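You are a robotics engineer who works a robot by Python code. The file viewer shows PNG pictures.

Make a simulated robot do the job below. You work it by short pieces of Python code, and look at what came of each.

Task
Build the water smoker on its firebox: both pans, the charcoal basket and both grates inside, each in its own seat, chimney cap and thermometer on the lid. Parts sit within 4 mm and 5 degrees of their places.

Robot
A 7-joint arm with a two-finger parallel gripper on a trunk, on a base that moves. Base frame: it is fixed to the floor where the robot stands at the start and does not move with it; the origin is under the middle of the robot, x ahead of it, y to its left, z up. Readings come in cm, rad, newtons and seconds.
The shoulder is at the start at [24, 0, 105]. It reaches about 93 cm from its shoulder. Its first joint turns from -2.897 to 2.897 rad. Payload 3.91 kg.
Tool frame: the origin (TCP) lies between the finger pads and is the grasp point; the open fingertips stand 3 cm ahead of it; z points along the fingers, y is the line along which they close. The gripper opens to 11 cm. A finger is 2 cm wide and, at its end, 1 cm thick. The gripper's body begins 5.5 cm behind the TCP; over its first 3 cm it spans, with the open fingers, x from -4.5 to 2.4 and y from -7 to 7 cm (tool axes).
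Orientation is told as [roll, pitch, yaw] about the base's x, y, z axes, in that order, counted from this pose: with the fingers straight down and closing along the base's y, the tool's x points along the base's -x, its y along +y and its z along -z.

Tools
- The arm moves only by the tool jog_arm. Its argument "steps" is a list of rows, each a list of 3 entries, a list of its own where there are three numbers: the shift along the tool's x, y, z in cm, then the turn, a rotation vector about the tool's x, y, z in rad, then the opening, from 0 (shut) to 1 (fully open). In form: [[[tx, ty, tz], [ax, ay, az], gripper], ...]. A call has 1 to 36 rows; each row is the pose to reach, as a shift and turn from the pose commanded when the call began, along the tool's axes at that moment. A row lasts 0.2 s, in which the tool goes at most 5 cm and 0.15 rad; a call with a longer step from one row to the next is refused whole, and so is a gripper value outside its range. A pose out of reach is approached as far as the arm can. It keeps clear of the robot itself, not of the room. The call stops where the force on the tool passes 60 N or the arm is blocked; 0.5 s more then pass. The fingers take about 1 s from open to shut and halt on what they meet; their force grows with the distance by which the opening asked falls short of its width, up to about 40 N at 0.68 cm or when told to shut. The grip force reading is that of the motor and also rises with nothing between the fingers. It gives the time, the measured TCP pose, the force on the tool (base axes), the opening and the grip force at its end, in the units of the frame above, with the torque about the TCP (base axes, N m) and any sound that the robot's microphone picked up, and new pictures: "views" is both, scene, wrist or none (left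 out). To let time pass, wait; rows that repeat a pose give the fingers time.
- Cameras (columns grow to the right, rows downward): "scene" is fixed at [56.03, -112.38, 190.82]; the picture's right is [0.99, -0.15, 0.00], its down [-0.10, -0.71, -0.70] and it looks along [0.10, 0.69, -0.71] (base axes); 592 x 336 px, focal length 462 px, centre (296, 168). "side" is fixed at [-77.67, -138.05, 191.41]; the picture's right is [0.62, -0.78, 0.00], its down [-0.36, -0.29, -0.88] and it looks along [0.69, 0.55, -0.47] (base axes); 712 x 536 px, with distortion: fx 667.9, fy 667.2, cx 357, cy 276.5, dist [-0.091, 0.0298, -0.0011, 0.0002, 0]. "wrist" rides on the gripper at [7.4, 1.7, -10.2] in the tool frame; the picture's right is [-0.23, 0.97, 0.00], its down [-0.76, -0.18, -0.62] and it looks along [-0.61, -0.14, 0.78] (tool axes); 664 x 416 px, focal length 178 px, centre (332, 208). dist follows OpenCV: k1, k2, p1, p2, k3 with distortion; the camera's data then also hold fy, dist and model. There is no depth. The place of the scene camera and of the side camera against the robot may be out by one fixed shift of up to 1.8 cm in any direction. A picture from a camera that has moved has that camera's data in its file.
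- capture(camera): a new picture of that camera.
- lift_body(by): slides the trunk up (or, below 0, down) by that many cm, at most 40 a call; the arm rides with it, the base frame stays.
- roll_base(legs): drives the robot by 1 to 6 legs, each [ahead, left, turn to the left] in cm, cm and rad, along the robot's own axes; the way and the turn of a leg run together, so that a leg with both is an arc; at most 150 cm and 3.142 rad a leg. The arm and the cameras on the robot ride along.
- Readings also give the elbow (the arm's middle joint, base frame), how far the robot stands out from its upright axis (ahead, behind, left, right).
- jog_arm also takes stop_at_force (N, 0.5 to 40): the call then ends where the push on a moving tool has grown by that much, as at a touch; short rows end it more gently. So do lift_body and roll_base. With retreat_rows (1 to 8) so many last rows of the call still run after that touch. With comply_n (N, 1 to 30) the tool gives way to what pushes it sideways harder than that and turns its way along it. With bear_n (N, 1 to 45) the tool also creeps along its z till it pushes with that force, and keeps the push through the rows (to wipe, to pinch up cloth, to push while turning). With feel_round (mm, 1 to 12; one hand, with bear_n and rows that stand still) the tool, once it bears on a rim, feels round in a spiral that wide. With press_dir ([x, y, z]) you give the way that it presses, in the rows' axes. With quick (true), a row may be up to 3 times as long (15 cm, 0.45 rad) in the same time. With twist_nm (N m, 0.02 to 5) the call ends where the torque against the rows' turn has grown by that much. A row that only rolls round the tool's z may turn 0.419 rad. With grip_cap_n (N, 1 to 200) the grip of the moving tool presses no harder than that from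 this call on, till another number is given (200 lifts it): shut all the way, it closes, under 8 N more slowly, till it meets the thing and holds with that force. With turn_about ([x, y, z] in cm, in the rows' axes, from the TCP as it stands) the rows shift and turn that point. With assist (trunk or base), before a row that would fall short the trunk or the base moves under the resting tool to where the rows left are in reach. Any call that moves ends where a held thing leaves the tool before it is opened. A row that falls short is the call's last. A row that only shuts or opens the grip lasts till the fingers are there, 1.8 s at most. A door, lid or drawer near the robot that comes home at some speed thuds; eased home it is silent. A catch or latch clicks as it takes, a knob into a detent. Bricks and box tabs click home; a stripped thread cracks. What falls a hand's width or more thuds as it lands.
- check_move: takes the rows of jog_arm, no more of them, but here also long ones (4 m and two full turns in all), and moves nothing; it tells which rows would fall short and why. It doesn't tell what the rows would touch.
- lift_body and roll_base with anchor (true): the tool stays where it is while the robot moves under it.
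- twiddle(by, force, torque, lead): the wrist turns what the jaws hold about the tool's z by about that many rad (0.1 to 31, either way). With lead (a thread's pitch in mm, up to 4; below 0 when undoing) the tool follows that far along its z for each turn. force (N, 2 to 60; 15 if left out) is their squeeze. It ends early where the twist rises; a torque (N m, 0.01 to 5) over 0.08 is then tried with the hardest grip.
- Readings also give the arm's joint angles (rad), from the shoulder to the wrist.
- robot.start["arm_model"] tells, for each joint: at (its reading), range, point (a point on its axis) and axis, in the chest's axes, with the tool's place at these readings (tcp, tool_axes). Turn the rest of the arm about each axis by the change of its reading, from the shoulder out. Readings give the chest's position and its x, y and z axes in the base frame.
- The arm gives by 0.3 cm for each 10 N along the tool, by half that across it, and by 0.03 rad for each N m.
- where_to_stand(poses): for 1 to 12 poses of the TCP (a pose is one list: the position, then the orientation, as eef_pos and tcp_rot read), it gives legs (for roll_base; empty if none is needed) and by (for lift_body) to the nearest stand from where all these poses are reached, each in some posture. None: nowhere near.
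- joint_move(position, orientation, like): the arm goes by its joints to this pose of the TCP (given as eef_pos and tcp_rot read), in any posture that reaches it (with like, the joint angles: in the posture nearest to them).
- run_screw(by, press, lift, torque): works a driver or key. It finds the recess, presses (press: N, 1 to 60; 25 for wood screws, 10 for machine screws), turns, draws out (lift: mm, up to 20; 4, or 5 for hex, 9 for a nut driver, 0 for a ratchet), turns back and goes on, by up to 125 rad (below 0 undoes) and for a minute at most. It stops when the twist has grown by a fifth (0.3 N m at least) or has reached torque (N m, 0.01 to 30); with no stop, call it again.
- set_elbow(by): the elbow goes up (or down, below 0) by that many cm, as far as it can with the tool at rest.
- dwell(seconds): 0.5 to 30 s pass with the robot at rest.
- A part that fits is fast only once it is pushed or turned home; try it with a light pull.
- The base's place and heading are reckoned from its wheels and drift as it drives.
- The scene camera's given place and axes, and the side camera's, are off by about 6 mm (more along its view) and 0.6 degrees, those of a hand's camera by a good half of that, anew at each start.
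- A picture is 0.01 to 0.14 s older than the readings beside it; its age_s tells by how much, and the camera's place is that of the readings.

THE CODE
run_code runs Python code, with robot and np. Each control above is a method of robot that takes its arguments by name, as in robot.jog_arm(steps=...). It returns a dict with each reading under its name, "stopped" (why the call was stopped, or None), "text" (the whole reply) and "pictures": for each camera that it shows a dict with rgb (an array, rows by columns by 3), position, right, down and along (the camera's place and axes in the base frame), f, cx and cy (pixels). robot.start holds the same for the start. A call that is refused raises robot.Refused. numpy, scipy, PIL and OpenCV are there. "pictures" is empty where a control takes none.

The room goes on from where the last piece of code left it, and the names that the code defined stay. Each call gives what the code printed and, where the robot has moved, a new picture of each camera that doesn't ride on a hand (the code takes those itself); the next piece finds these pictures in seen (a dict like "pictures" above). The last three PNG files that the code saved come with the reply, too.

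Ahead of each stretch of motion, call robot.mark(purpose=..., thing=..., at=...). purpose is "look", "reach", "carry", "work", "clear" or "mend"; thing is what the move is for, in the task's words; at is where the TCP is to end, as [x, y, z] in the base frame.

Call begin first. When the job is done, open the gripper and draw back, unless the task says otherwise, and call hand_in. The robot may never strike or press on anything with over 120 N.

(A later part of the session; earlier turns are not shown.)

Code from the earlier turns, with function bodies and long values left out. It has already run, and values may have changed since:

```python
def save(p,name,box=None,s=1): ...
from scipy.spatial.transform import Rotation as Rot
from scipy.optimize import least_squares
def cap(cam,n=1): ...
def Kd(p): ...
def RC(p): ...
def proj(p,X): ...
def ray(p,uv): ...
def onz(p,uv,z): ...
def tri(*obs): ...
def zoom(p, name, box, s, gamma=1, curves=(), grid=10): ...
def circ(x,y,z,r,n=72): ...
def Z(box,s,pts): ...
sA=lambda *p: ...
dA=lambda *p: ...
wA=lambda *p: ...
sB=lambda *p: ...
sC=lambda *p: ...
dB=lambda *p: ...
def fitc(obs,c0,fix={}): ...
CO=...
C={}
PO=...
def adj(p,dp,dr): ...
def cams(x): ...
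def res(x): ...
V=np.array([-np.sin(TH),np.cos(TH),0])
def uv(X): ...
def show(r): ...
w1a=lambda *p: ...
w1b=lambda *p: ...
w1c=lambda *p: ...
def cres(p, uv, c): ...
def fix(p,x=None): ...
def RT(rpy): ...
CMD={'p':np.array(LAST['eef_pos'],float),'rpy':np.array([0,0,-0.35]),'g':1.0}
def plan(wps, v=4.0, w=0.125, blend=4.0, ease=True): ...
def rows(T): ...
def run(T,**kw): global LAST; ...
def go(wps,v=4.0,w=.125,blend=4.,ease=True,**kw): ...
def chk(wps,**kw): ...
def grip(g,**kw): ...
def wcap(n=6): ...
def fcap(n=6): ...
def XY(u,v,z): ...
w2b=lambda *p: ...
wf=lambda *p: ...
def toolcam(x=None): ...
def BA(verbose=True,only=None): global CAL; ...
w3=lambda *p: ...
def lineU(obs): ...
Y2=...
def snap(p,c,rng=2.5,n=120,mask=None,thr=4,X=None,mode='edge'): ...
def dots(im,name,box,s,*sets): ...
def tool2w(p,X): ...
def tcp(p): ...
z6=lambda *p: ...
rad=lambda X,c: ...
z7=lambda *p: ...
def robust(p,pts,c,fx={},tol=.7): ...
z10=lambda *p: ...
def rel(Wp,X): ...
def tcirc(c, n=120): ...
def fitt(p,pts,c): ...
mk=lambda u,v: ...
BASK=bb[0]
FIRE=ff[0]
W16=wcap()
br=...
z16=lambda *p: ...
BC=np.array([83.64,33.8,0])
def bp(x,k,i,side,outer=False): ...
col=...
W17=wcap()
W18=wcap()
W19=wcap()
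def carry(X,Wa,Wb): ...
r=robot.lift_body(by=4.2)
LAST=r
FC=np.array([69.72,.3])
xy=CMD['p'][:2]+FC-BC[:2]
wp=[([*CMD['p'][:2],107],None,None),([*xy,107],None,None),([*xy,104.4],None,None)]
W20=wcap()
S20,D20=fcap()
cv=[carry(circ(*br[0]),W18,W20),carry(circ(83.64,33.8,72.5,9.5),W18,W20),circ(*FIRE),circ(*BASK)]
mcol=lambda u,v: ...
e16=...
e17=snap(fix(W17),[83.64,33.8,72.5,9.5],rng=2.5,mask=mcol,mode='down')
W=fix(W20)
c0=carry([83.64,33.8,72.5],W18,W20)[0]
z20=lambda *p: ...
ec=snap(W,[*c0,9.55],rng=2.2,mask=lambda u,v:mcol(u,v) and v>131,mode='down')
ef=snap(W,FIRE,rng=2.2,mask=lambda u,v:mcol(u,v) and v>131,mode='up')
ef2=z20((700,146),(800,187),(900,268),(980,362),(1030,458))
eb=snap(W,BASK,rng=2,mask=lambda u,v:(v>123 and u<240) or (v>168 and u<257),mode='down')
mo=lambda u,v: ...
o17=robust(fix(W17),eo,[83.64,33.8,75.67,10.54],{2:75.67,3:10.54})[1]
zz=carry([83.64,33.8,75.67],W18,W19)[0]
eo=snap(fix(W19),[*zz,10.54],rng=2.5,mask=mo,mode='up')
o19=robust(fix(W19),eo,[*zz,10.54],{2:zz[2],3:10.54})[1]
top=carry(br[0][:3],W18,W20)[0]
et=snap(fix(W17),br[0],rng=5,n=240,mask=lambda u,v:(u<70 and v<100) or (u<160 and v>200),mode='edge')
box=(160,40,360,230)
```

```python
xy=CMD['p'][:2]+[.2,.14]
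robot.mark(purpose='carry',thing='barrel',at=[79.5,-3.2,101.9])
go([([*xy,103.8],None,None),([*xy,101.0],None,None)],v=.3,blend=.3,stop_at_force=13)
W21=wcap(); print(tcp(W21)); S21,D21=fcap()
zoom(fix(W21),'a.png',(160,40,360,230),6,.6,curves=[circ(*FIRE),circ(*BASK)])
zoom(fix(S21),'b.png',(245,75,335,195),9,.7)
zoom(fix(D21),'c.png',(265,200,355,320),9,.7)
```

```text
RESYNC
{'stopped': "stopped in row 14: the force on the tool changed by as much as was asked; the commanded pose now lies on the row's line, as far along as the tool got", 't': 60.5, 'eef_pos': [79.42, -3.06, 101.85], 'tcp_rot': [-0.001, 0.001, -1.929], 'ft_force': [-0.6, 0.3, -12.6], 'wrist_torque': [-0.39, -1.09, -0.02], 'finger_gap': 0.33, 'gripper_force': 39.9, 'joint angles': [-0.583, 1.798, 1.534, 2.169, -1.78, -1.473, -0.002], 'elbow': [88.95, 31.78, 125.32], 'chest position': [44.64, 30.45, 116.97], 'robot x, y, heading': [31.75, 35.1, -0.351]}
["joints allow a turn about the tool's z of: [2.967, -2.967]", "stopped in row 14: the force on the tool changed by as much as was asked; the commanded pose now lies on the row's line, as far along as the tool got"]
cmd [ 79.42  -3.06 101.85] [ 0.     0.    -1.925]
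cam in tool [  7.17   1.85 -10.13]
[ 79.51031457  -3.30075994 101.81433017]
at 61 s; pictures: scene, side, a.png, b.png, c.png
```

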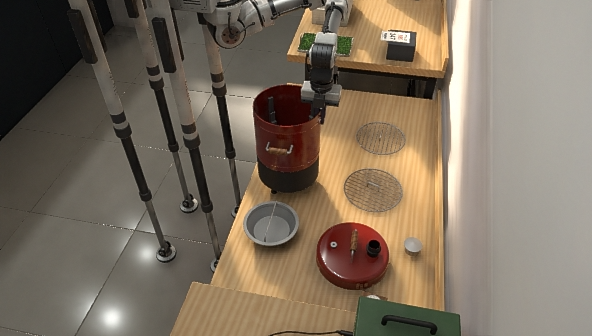

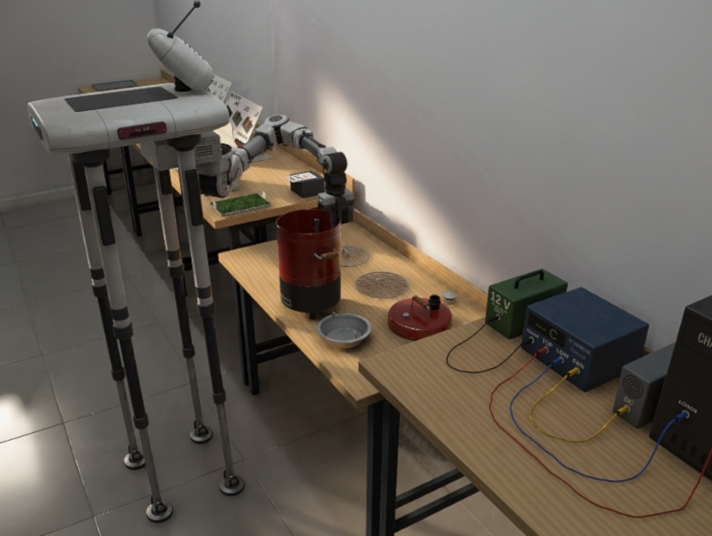

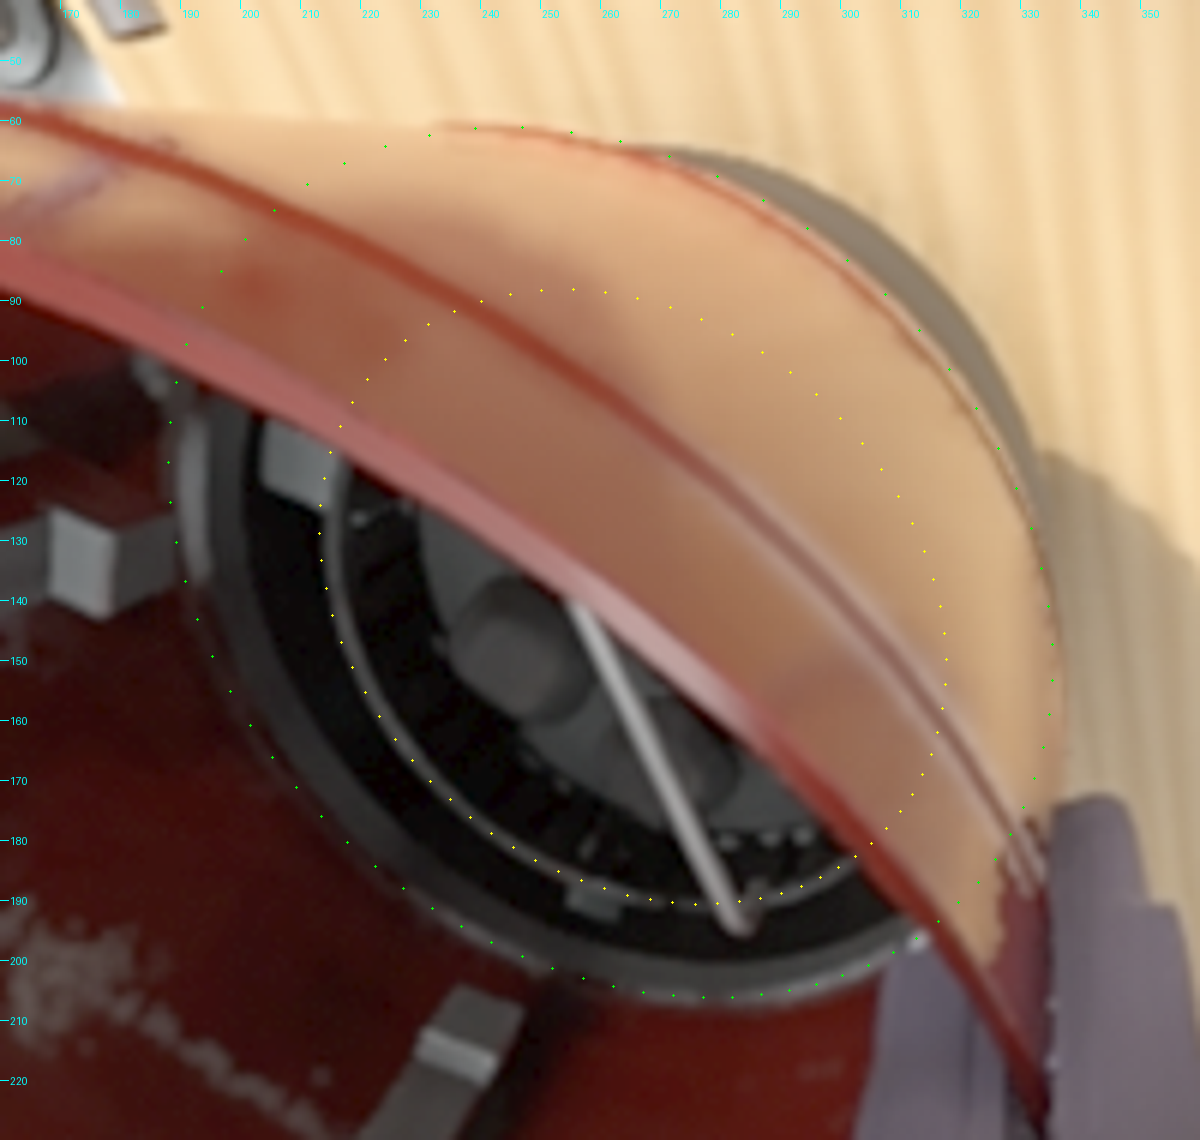

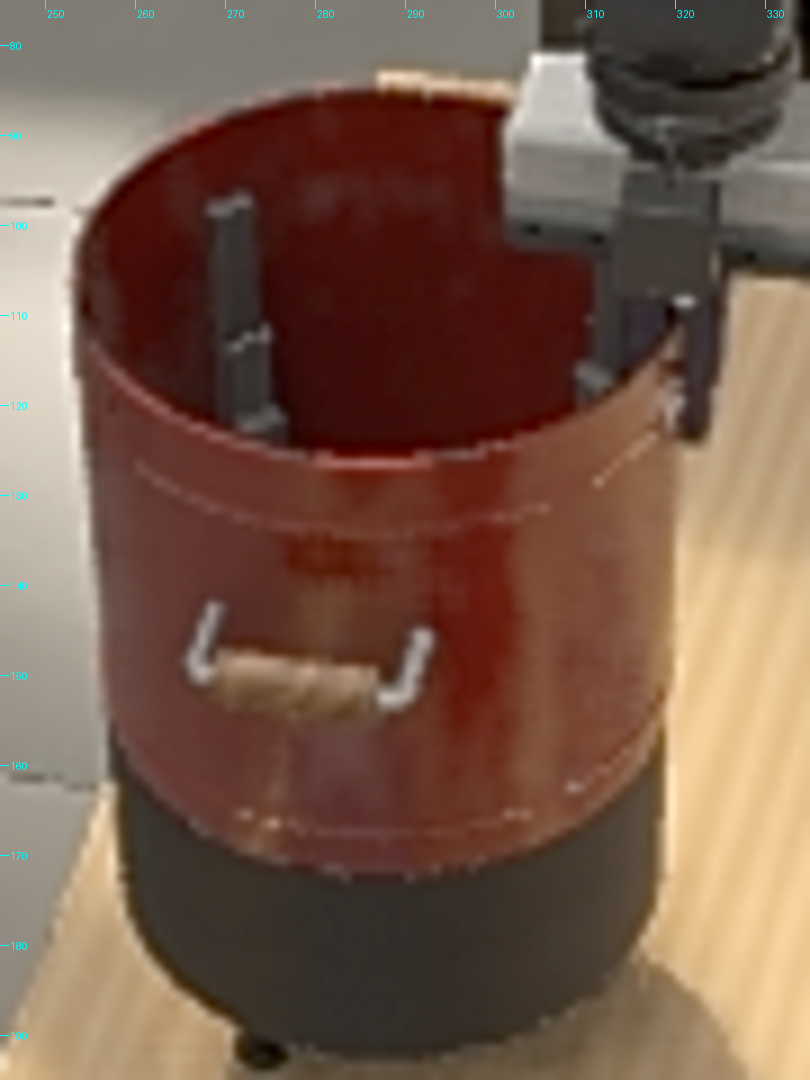

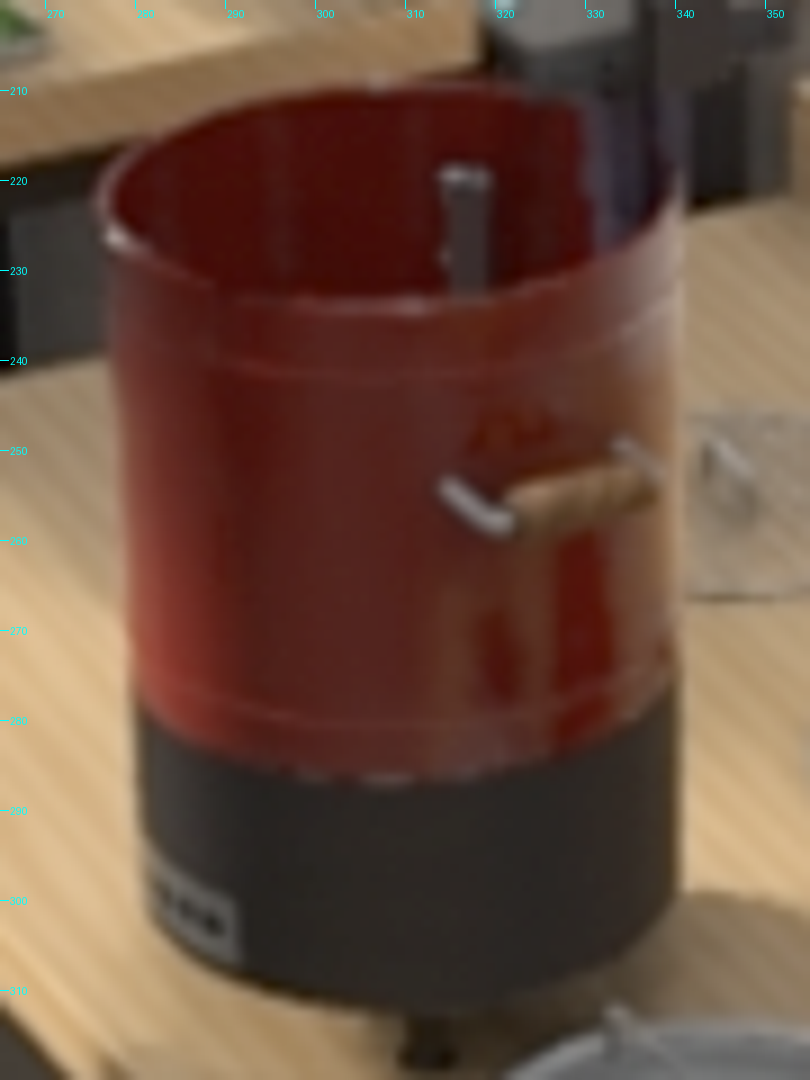

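```python
run(np.array([np.r_[CMD['p']-[0,0,.22],CMD['rpy'],0]]))
robot.mark(purpose='clear',thing='barrel',at=[79.4,-3.1,110.])
grip(.3)
go([([*CMD['p'][:2],110],None,None)],v=3.5)
W22=wcap(); W=fix(W22)
B2=np.array([69.75,.28,104.45,10.44])
e,b2=robust(W,snap(W,B2,rng=4,mask=lambda u,v:not(262<u<322 and v>200) and not(u>205 and v<165),mode='edge'),B2,{3:10.44}); print('barrel',b2,fitt(W,e,b2[0]))
zoom(W,'a.png',(80,0,420,280),3.5,.7,curves=[circ(*b2[0]),circ(*BASK)])
robot.mark(purpose='reach',thing='water pan',at=[61.24,-22.,79.6])
wc=np.r_[C['wpan'][:2],0]
go([(XY(3,-22,110.5),None,None),(wc-3.5*V+[0,0,101],None,None)],blend=6)
# arm model
AM=robot.start['arm_model']
def fk(q,r=None):
    r=r or LAST; pts=np.array(AM['point']+[AM['tcp']],float); ax=np.array(AM['axis'],float); T=np.array(AM['tool_axes'],float)
    for i in range(7):
        R=Rot.from_rotvec(ax[i]/np.linalg.norm(ax[i])*(q[i]-AM['at'][i])); pts[i+1:]=R.apply(pts[i+1:]-pts[i])+pts[i]; ax[i+1:]=R.apply(ax[i+1:]) if i<6 else ax[i+1:]; T=R.apply(T)
    A=np.array(r['chest axes']); return pts@A+r['chest position'],(T@A).T
def clear(pts):
    X=np.concatenate([np.linspace(pts[i],pts[i+1],30) for i in(1,2,3,4)]+[np.linspace(pts[5],pts[5]+(pts[4]-pts[5])*36/24.5,30)])
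    d=np.hypot(np.maximum(0,np.linalg.norm(X[:,:2]-B2[:2],axis=1)-10.5),np.maximum(0,X[:,2]-104.5)); return d.min().round(1),X[d.argmin()].round(1)
pts,_=fk(LAST['joint angles']); print(pts.round(1),clear(pts))
W23=wcap(); zoom(fix(W23),'b.png',(0,0,664,330),2.2,.8,grid=50,curves=[circ(*C['wpan'])])
```

```text
{'stopped': None, 't': 61.0, 'eef_pos': [79.39, -3.03, 101.88], 'tcp_rot': [-0.003, 0.001, -1.929], 'ft_force': [0.2, -0.4, -9.5], 'wrist_torque': [-0.11, -0.99, 0.03], 'finger_gap': 0.33, 'gripper_force': 40.1, 'joint angles': [-0.585, 1.796, 1.534, 2.171, -1.78, -1.475, -0.003], 'elbow': [89.23, 32.01, 125.14], 'chest position': [44.65, 30.45, 116.98], 'robot x, y, heading': [31.75, 35.1, -0.351]}
["joints allow a turn about the tool's z of: [2.967, -2.967]"]
cmd [ 79.42  -3.06 101.63] [ 0.     0.    -1.925]
{'stopped': None, 't': 62.4, 'eef_pos': [79.42, -3.0, 101.86], 'tcp_rot': [-0.001, 0.001, -1.929], 'ft_force': [-0.7, 0.4, -0.1], 'wrist_torque': [0.01, -0.01, -0.01], 'finger_gap': 3.34, 'gripper_force': 0.0, 'joint angles': [-0.585, 1.794, 1.534, 2.171, -1.778, -1.475, -0.003], 'elbow': [89.23, 32.01, 125.14], 'chest position': [44.63, 30.48, 116.99], 'robot x, y, heading': [31.75, 35.1, -0.351]}
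['mean force: [0.32, -0.26, -1.26]', "joints allow a turn about the tool's z of: [2.967, -2.967]"]
cmd [ 79.42  -3.06 101.63] [ 0.     0.    -1.925]
{'stopped': None, 't': 63.9, 'eef_pos': [79.41, -3.01, 110.23], 'tcp_rot': [-0.001, 0.001, -1.929], 'ft_force': [-0.1, 0.7, 0.7], 'wrist_torque': [-0.03, 0.02, -0.01], 'finger_gap': 3.34, 'gripper_force': 0.1, 'joint angles': [-0.597, 1.88, 1.354, 2.103, -1.948, -1.593, 0.03], 'elbow': [87.62, 31.96, 128.46], 'chest position': [44.62, 30.48, 117.01], 'robot x, y, heading': [31.75, 35.1, -0.351]}
["joints allow a turn about the tool's z of: [2.967, -3.142]"]
cmd [ 79.42  -3.06 110.  ] [ 0.     0.    -1.925]
cam in tool [  7.26   1.81 -10.24]
barrel (array([ 69.67,   0.24, 104.51,  10.44]), 0.27) (array([ 6.97910e+01,  3.37000e-01,  1.04498e+02, -7.00000e-03,
        1.00000e-02]), 0.25)
{'stopped': None, 't': 66.4, 'eef_pos': [60.03, -25.36, 101.24], 'tcp_rot': [-0.001, 0.003, -1.929], 'ft_force': [0.6, 0.2, 0.4], 'wrist_torque': [0.0, -0.02, 0.01], 'finger_gap': 3.34, 'gripper_force': 0.1, 'joint angles': [0.26, 1.78, 1.637, 1.689, -1.773, -1.482, -0.356], 'elbow': [80.71, 3.74, 124.2], 'chest position': [44.62, 30.47, 116.99], 'robot x, y, heading': [31.75, 35.1, -0.351]}
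["joints allow a turn about the tool's z of: [3.316, -2.793]"]
cmd [ 60.03 -25.28 101.  ] [ 0.     0.    -1.925]
[[ 54.   27.  127. ]
 [ 54.   27.  117. ]
 [ 62.7  21.  119.2]
 [ 80.9   4.  124.2]
 [ 76.   -7.  123.9]
 [ 60.  -25.5 121.7]
 [ 60.  -25.5 114.7]
 [ 60.  -25.5 101.2]] (np.float64(17.0), array([ 69. ,  15.1, 121. ]))
cam in tool [  7.18   1.91 -10.1 ]
at 66 s; pictures: scene, side, a.png, b.png
```

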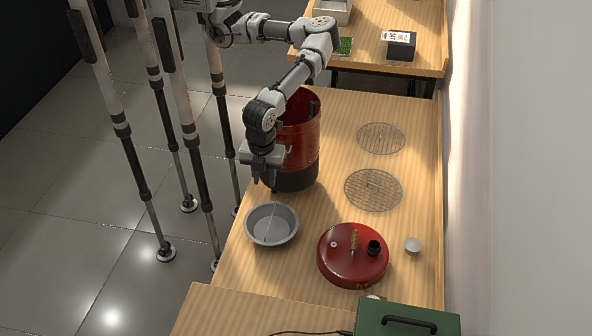

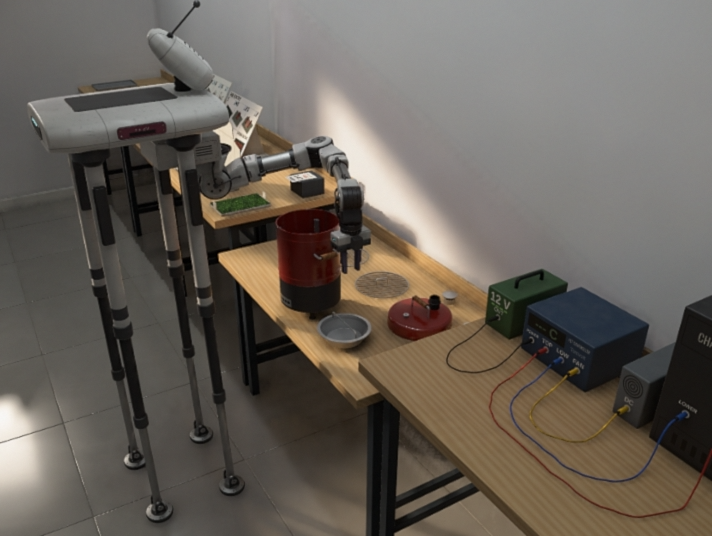

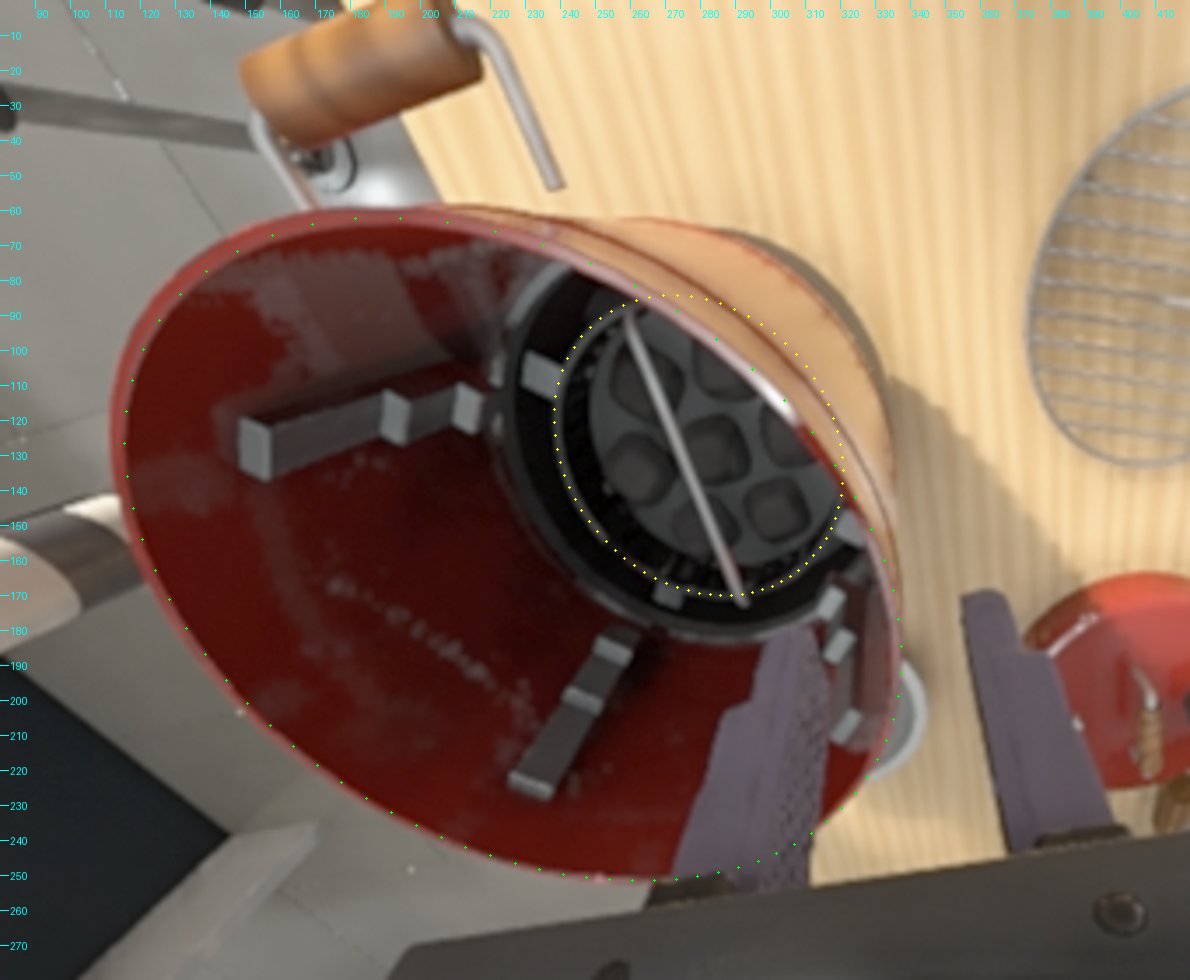

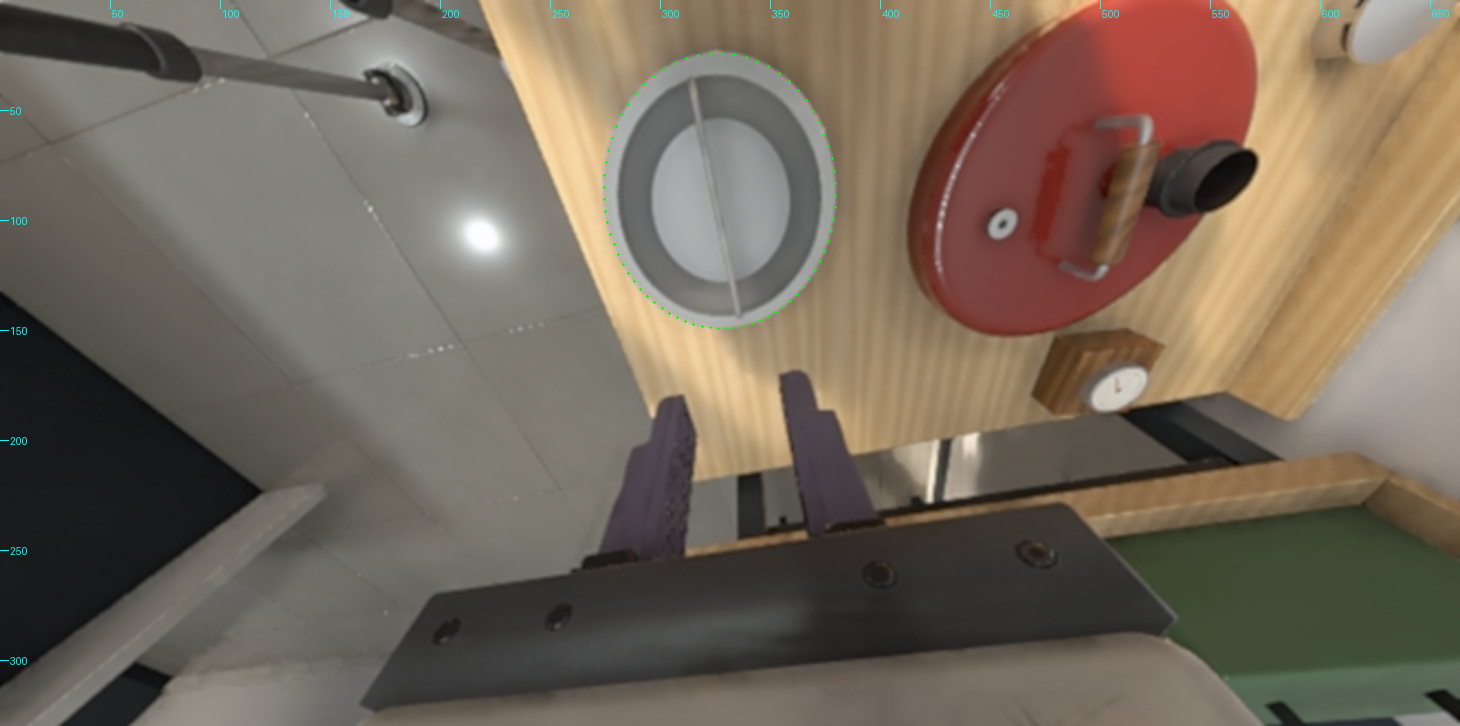

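```python
lim=np.array(AM['range'])
def ik(p,yaw,q0,ez=None,r=None):
    q0=np.array(q0,float)
    def res(q):
        P,T=fk(q,r); e=[P[7]-p,30*Rot.from_matrix(T@RT([0,0,yaw]).T).as_rotvec(),.02*(q-q0)]
        if ez is not None: e.append([.2*(P[3,2]-ez)])
        return np.concatenate(e)
    s=least_squares(res,np.clip(q0,lim[:,0]+1e-3,lim[:,1]-1e-3),bounds=(lim[:,0],lim[:,1])); return s.x,np.linalg.norm(s.fun[:6])
q=LAST['joint angles']
for ez in(124,130,134,138,140):
    q1,e=ik(CMD['p'],Y2,q,ez); q=q1; q2=q1
    for p in list(np.linspace(CMD['p'],wc-3.5*V+[0,0,84],5))+[wc+[0,0,79.6]]: q2,e2=ik(p,Y2,q2)
    P=fk(q2)[0]; print(ez,q1.round(2),round(e,2),'->',q2.round(2),P[3].round(1),clear(P))
W=fix(W23)
e,ww=robust(W,snap(W,C['wpan'],rng=3,mode='warm'),C['wpan'],{2:76.5}); print(ww); CO['wpan'].append((W23,e))
zoom(W,'a.png',(400,0,664,200),5.5,.8); zoom(W,'b.png',(265,15,390,160),6,.9)
```

```text
124 [ 0.26  1.77  1.64  1.7  -1.76 -1.48 -0.36] 0.0 -> [ 0.24  1.5   1.95  1.72 -1.44 -1.21 -0.42] [ 82.1   4.5 113.3] (np.float64(1.7), array([ 71.7, -11.2, 105.8]))
130 [ 0.29  1.96  1.82  1.7  -1.94 -1.3  -0.31] 0.0 -> [ 0.33  1.68  2.13  1.72 -1.61 -1.01 -0.43] [ 80.2   2.2 119.2] (np.float64(4.5), array([ 69.8, -13.4, 107.8]))
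134 [ 0.34  2.1   1.96  1.7  -2.09 -1.17 -0.24] 0.0 -> [ 0.42  1.81  2.27  1.72 -1.76 -0.86 -0.4 ] [ 77.7   0.4 123.2] (np.float64(6.3), array([ 68.3, -14.6, 109. ]))
138 [ 0.37  2.16  2.04  1.7  -2.17 -1.11 -0.2 ] 0.01 -> [ 0.47  1.86  2.35  1.72 -1.84 -0.78 -0.38] [ 76.2  -0.4 125. ] (np.float64(7.1), array([ 67.2, -15.4, 109.1]))
140 [ 0.37  2.16  2.04  1.7  -2.17 -1.11 -0.2 ] 0.02 -> [ 0.47  1.86  2.35  1.72 -1.84 -0.78 -0.38] [ 76.2  -0.4 125. ] (np.float64(7.1), array([ 67.2, -15.4, 109.1]))
(array([ 61.27, -21.98,  76.5 ,   8.73]), 0.18)
at 66 s; pictures: a.png, b.png
```

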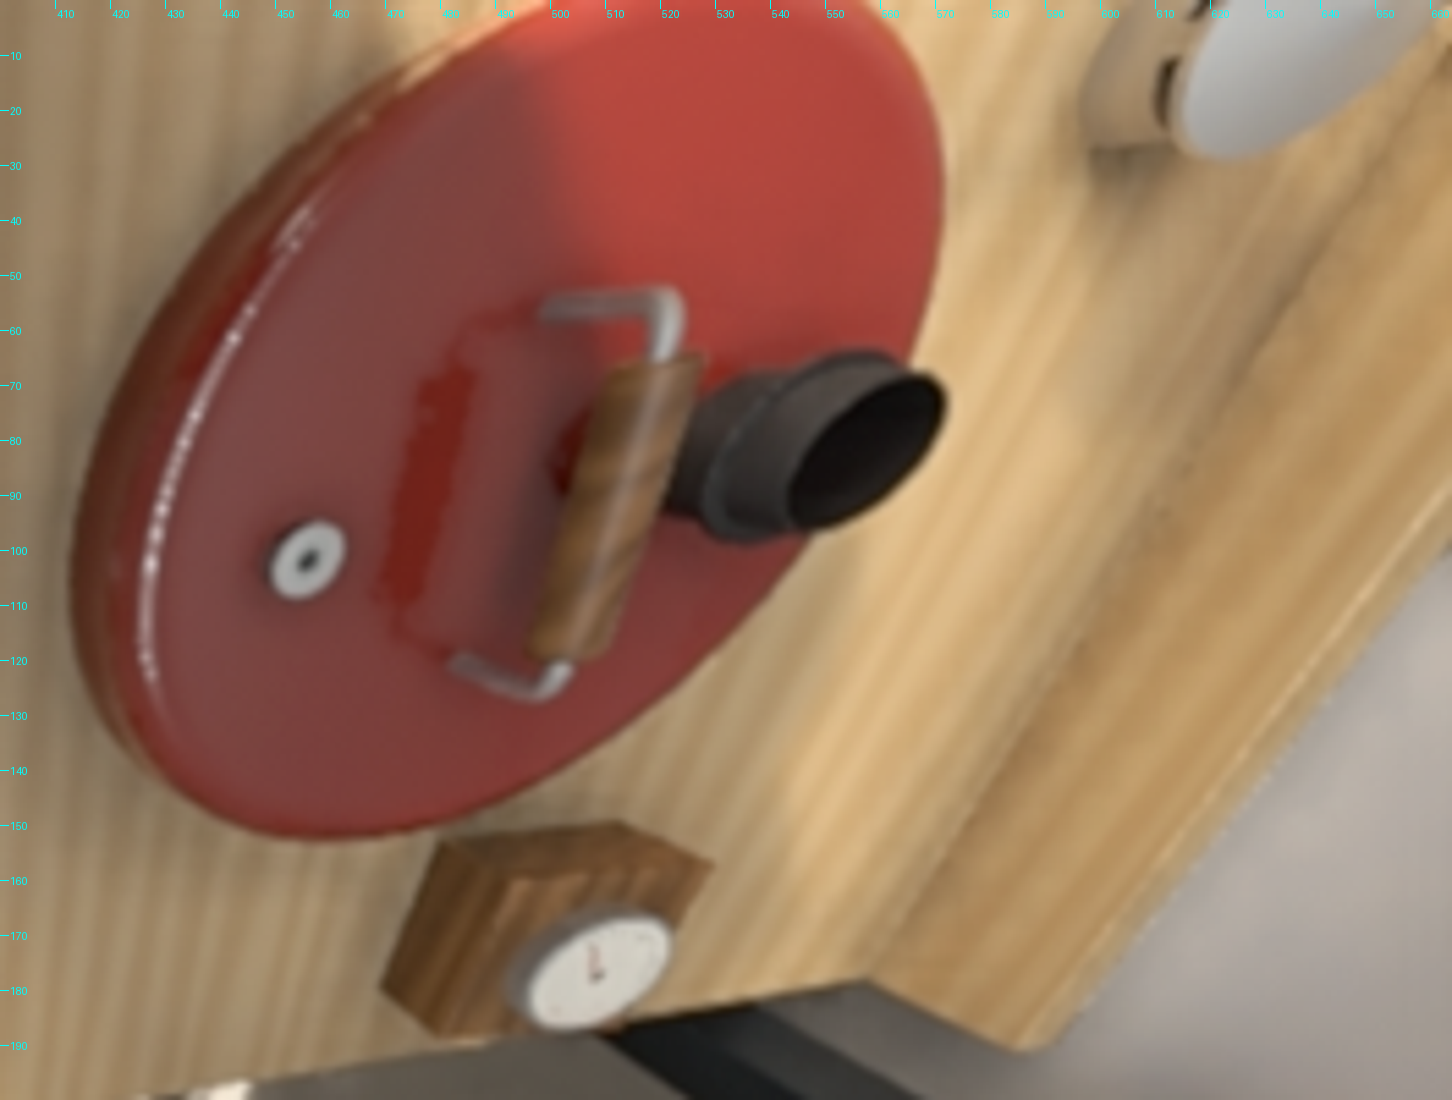

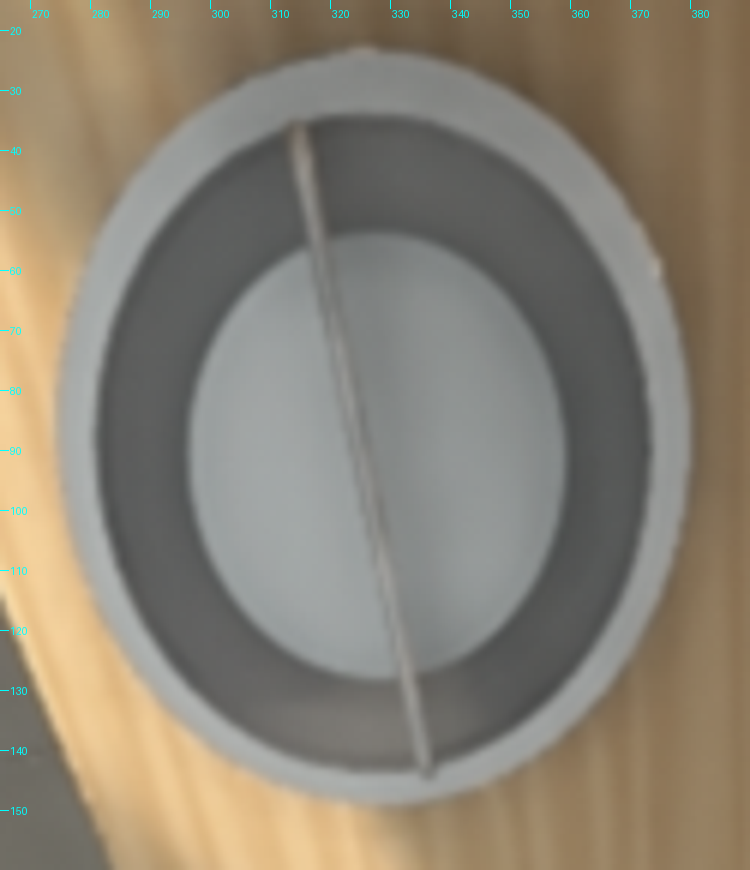

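```python
go([(wc-3.5*V+[0,0,91],None,None)])
print(clear(fk(LAST['joint angles'])[0]))
r=robot.set_elbow(by=12); LAST=r; show(r)
q2=LAST['joint angles'];print(clear(fk(q2)[0]))
for p in list(np.linspace(CMD['p'],wc-3.5*V+[0,0,84],3))+[wc+[0,0,79.6]]: q2,e2=ik(p,Y2,q2)
P=fk(q2)[0]; print(q2.round(2),P[3].round(1),clear(P))
W24=wcap(); W=fix(W24); print(tcp(W24))
e,ww=robust(W,snap(W,C['wpan'],rng=3,mode='warm'),C['wpan'],{2:76.5}); print(ww); CO['wpan'].append((W24,e))
zoom(W,'a.png',(430,0,664,220),5.5,.8); zoom(W,'b.png',(240,0,420,190),5,.9)
```

```text
{'stopped': None, 't': 67.7, 'eef_pos': [59.92, -25.23, 91.2], 'tcp_rot': [-0.001, 0.003, -1.929], 'ft_force': [-0.7, 0.5, 0.4], 'wrist_torque': [0.0, 0.0, -0.01], 'finger_gap': 3.34, 'gripper_force': 0.1, 'joint angles': [0.281, 1.658, 1.785, 1.695, -1.635, -1.347, -0.38], 'elbow': [80.86, 3.12, 119.4], 'chest position': [44.62, 30.47, 117.01], 'robot x, y, heading': [31.75, 35.1, -0.351]}
["joints allow a turn about the tool's z of: [3.316, -2.618]"]
cmd [ 60.03 -25.28  91.  ] [ 0.     0.    -1.925]
(np.float64(11.3), array([ 70.5, -13.7, 115.2]))
{'stopped': None, 't': 69.1, 'eef_pos': [59.97, -25.23, 91.25], 'tcp_rot': [-0.001, 0.001, -1.929], 'ft_force': [0.4, -0.2, 0.3], 'wrist_torque': [0.03, -0.02, -0.02], 'finger_gap': 3.34, 'gripper_force': 0.1, 'joint angles': [0.469, 2.054, 2.231, 1.695, -2.086, -0.932, -0.244], 'elbow': [74.41, 1.05, 131.6], 'chest position': [44.65, 30.48, 116.93], 'robot x, y, heading': [31.75, 35.1, -0.349]}
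(np.float64(16.0), array([ 64.3, -19.1, 117.2]))
[ 0.51  1.9   2.41  1.72 -1.9  -0.74 -0.36] [ 75.1  -0.9 126. ] (np.float64(7.5), array([ 66.7, -15.7, 109.3]))
cam in tool [  7.28   1.81 -10.02]
[ 60.06031457 -25.35075994  91.10433017]
(array([ 61.25, -21.98,  76.5 ,   8.72]), 0.23)
at 69 s; pictures: scene, side, a.png, b.png
```

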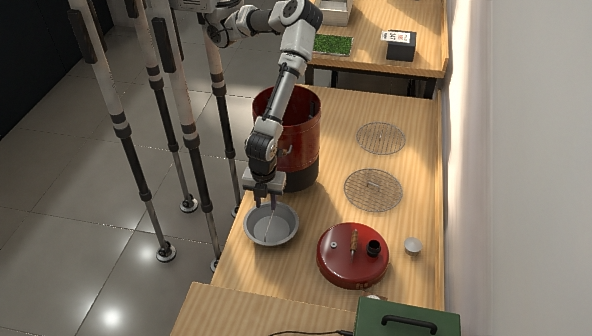

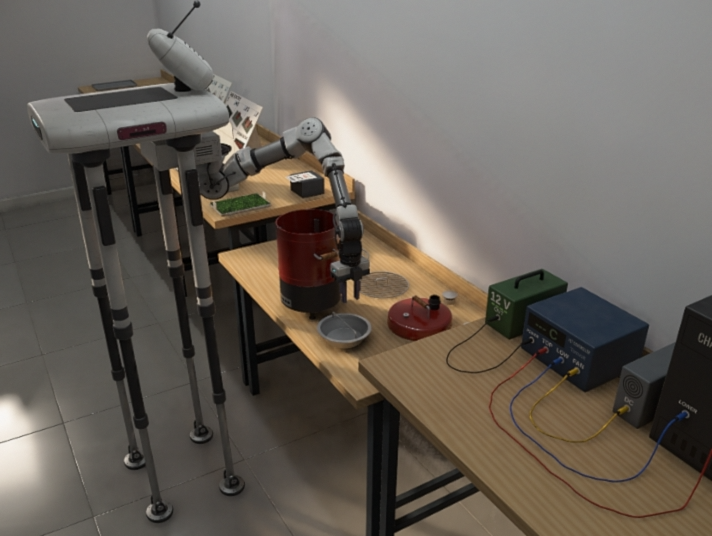

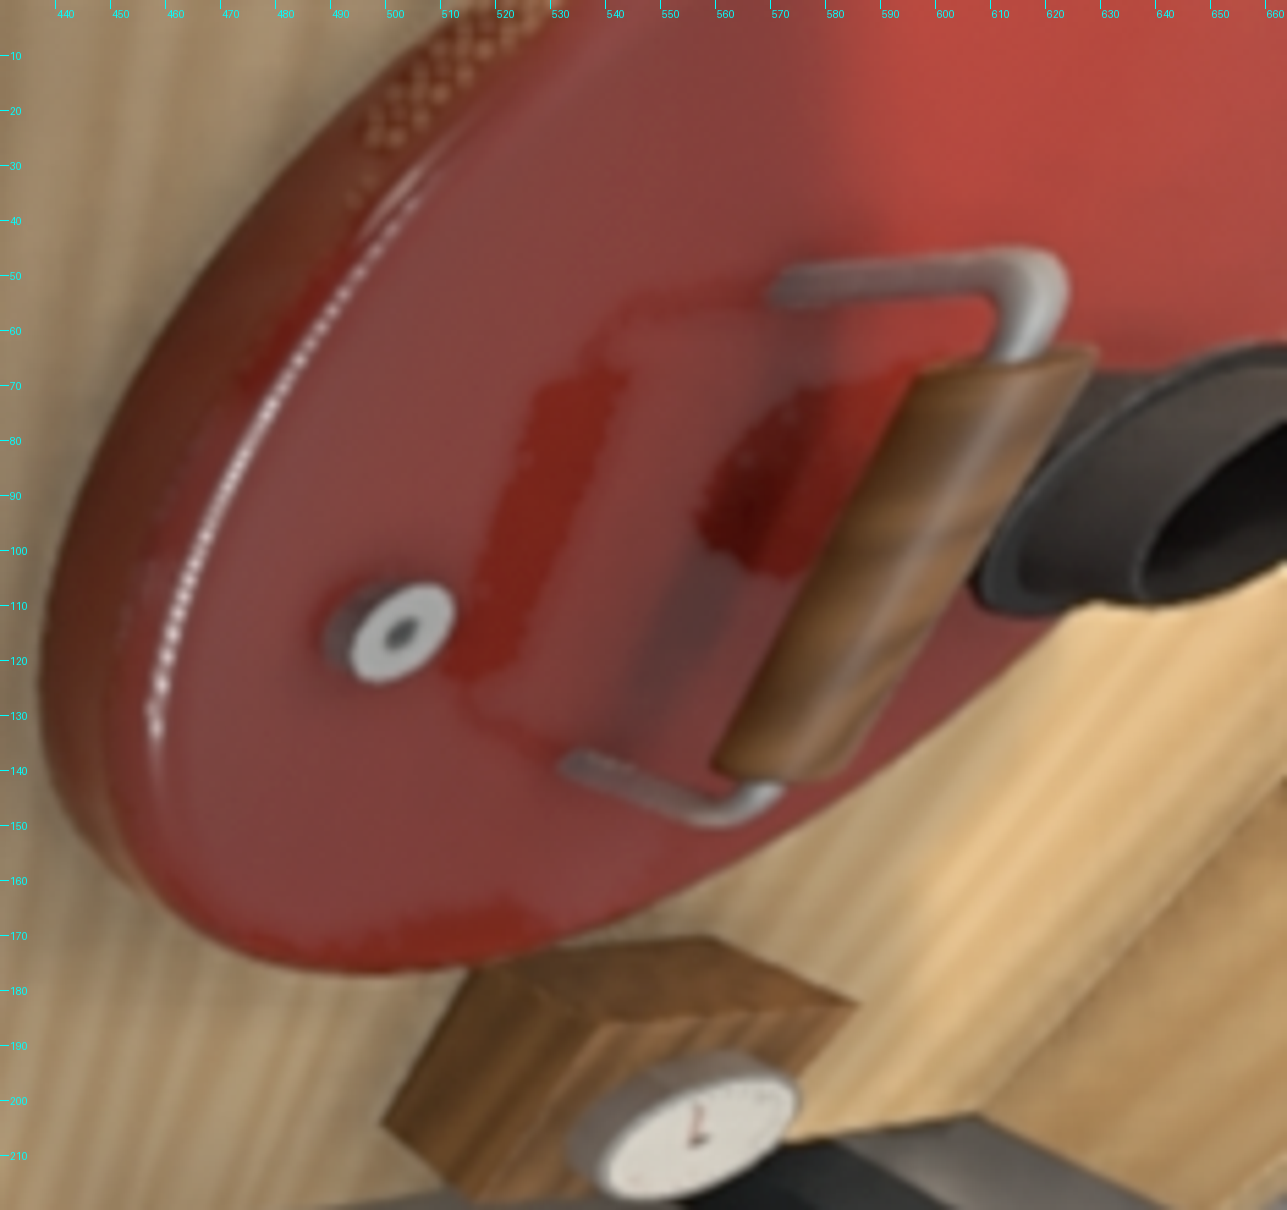

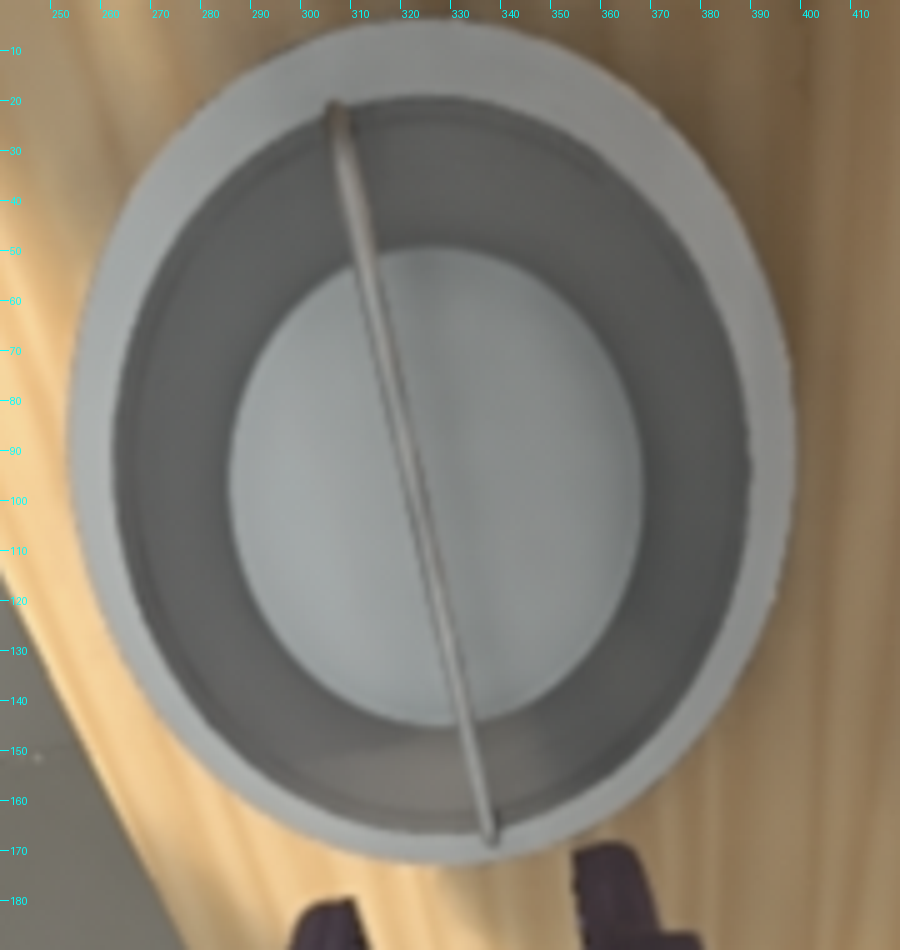

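```python
z23=lambda *p:Z((400,0),5.5,p); z24=lambda *p:Z((430,0),5.5,p)
PO['port']+=[(W23,z23((307,561))[0]),(W24,z24((401,634))[0])]
PO['thermo']=PO['thermo'][1:]+[(W23,z23((598,974))[0]),(W24,z24((699,1139))[0])]
PO['chim']+=[(W23,z23((867,449))[0])]
PO['wp1']+=[(W24,Z((240,0),5,[(491,838)])[0]),(W23,Z((265,15),6,[(428,771)])[0])]
BA(only=['wpan','wp0','wp1','port','thermo','chim','g1','g2'])
print(onz(fix(W24),Z((240,0),5,[(345,165),(490,830)]),78.45))
wc=np.r_[C['wpan'][:2],0]; g=wc-.5*V+[0,0,79.6]; t=rel(W24,g)
go([(t-2.6*V+[0,0,3.6],None,.27)],v=2.5)
q2=LAST['joint angles'];print(clear(fk(q2)[0])); q2,_=ik(g,Y2,q2); cl=clear(fk(q2)[0]); print(cl)
if cl[0]>6.5:
    go([(t,None,.25)],v=1.8); print(clear(fk(LAST['joint angles'])[0]))
    W25=wcap(); print(tcp(W25),g); zoom(fix(W25),'a.png',(180,20,490,280),3.5,.8,curves=[circ(*C['wpan'])])
    S25,D25=fcap(3); zoom(D25,'b.png',(265,180,400,360),6,.7)
```

```text
[[0.5207, 0.3353, -0.2476], [0.0056, 0.0071, -0.0008], [-0.3855, -0.0089, 0.4234], [-0.007, 0.0026, 0.0], [-0.1876, -0.0754, -0.0566], [0.0034, 0.0021, -0.0042], [0.1744, 0.555, 0.2551], [-0.3047, 0.2711, 0.0033], [0.0, -0.0, -0.0]]
wpan [ 61.29 -21.96  76.6    8.68] [0.32, 0.36, 0.81, 0.26, 0.2, 0.24]
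g1 [107.54  15.45  72.74   9.12] [0.39, 0.49, 0.41, 0.44, 0.21, 0.15]
g2 [97.61 -9.91 72.68  9.79] [0.26, 0.33, 0.24, 0.47, 0.16]
port [ 78.58 -33.82  77.79] [0.1, 0.2, 0.2, 0.5, 0.3, 0.1]
chim [ 89.62 -37.6   80.68] [0.1, 0.2, 0.8, 0.6, 0.3]
wp0 [ 63.95 -14.89  78.34] [0.5, 0.3, 0.1]
wp1 [ 58.8  -28.5   78.66] [0.5, 0.4, 0.3, 0.5, 0.4]
thermo [ 84.89 -54.    78.29] [0.5, 0.3, 0.5, 0.3, 0.7]
[[ 63.6508818  -15.68454172  78.45      ]
 [ 58.89691921 -28.29294677  78.45      ]]
{'stopped': None, 't': 70.8, 'eef_pos': [60.21, -25.01, 83.16], 'tcp_rot': [-0.002, 0.001, -1.925], 'ft_force': [-0.2, -0.2, -0.1], 'wrist_torque': [0.01, -0.01, 0.04], 'finger_gap': 3.03, 'gripper_force': 0.0, 'joint angles': [0.421, 1.799, 2.161, 1.649, -1.796, -0.979, -0.354], 'elbow': [77.38, 0.29, 123.57], 'chest position': [44.62, 30.48, 117.01], 'robot x, y, heading': [31.75, 35.1, -0.351]}
["joints allow a turn about the tool's z of: [3.316, -2.793]"]
cmd [ 60.18 -24.8   83.1 ] [ 0.     0.    -1.925]
(np.float64(9.4), array([ 68. , -16. , 111.8]))
(np.float64(6.0), array([ 68.5, -14.6, 108.5]))
at 71 s; pictures: scene, side
```

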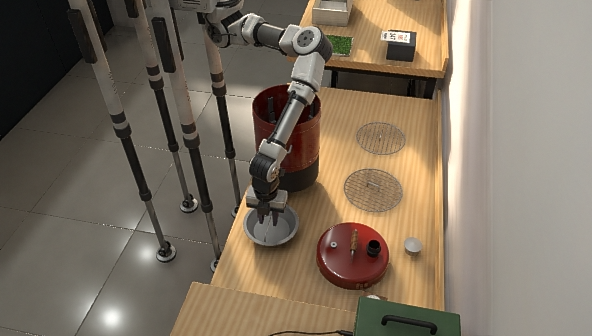

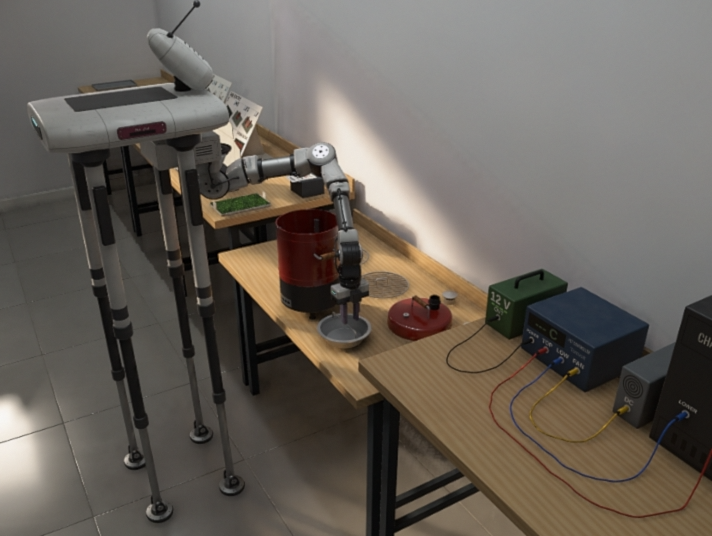

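```python
r=robot.set_elbow(by=8); LAST=r; show(r)
go([(t,None,.25)],v=1.8); print(clear(fk(LAST['joint angles'])[0]))
W25=wcap(); print(tcp(W25),g); zoom(fix(W25),'a.png',(180,20,490,280),3.5,.8,curves=[circ(*C['wpan'])])
S25,D25=fcap(3); zoom(D25,'b.png',(265,180,400,360),6,.7)
```

```text
{'stopped': None, 't': 71.8, 'eef_pos': [60.13, -24.87, 83.34], 'tcp_rot': [-0.002, 0.001, -1.926], 'ft_force': [0.6, 1.2, -0.1], 'wrist_torque': [0.02, 0.03, 0.0], 'finger_gap': 3.03, 'gripper_force': 0.1, 'joint angles': [0.651, 2.023, 2.531, 1.649, -2.206, -0.693, -0.182], 'elbow': [70.47, -2.34, 130.35], 'chest position': [44.39, 30.58, 116.9], 'robot x, y, heading': [31.75, 35.1, -0.351]}
{'stopped': None, 't': 73.2, 'eef_pos': [61.12, -22.34, 79.49], 'tcp_rot': [-0.004, 0.0, -1.926], 'ft_force': [0.1, 1.0, 0.0], 'wrist_torque': [0.0, 0.01, 0.0], 'finger_gap': 2.76, 'gripper_force': 0.1, 'joint angles': [0.545, 1.916, 2.447, 1.702, -1.953, -0.705, -0.328], 'elbow': [74.03, -1.59, 126.56], 'chest position': [44.43, 30.58, 116.89], 'robot x, y, heading': [31.75, 35.1, -0.351]}
["joints allow a turn about the tool's z of: [3.316, -2.618]"]
cmd [ 61.08 -22.36  79.5 ] [ 0.     0.    -1.925]
(np.float64(8.0), array([ 66. , -16.1, 109.4]))
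cam in tool [  7.23   1.76 -10.23]
[ 61.14707439 -22.49214129  79.54680134] [ 61.11490743 -22.43183799  79.6       ]
at 73 s; pictures: scene, side, a.png, b.png
```

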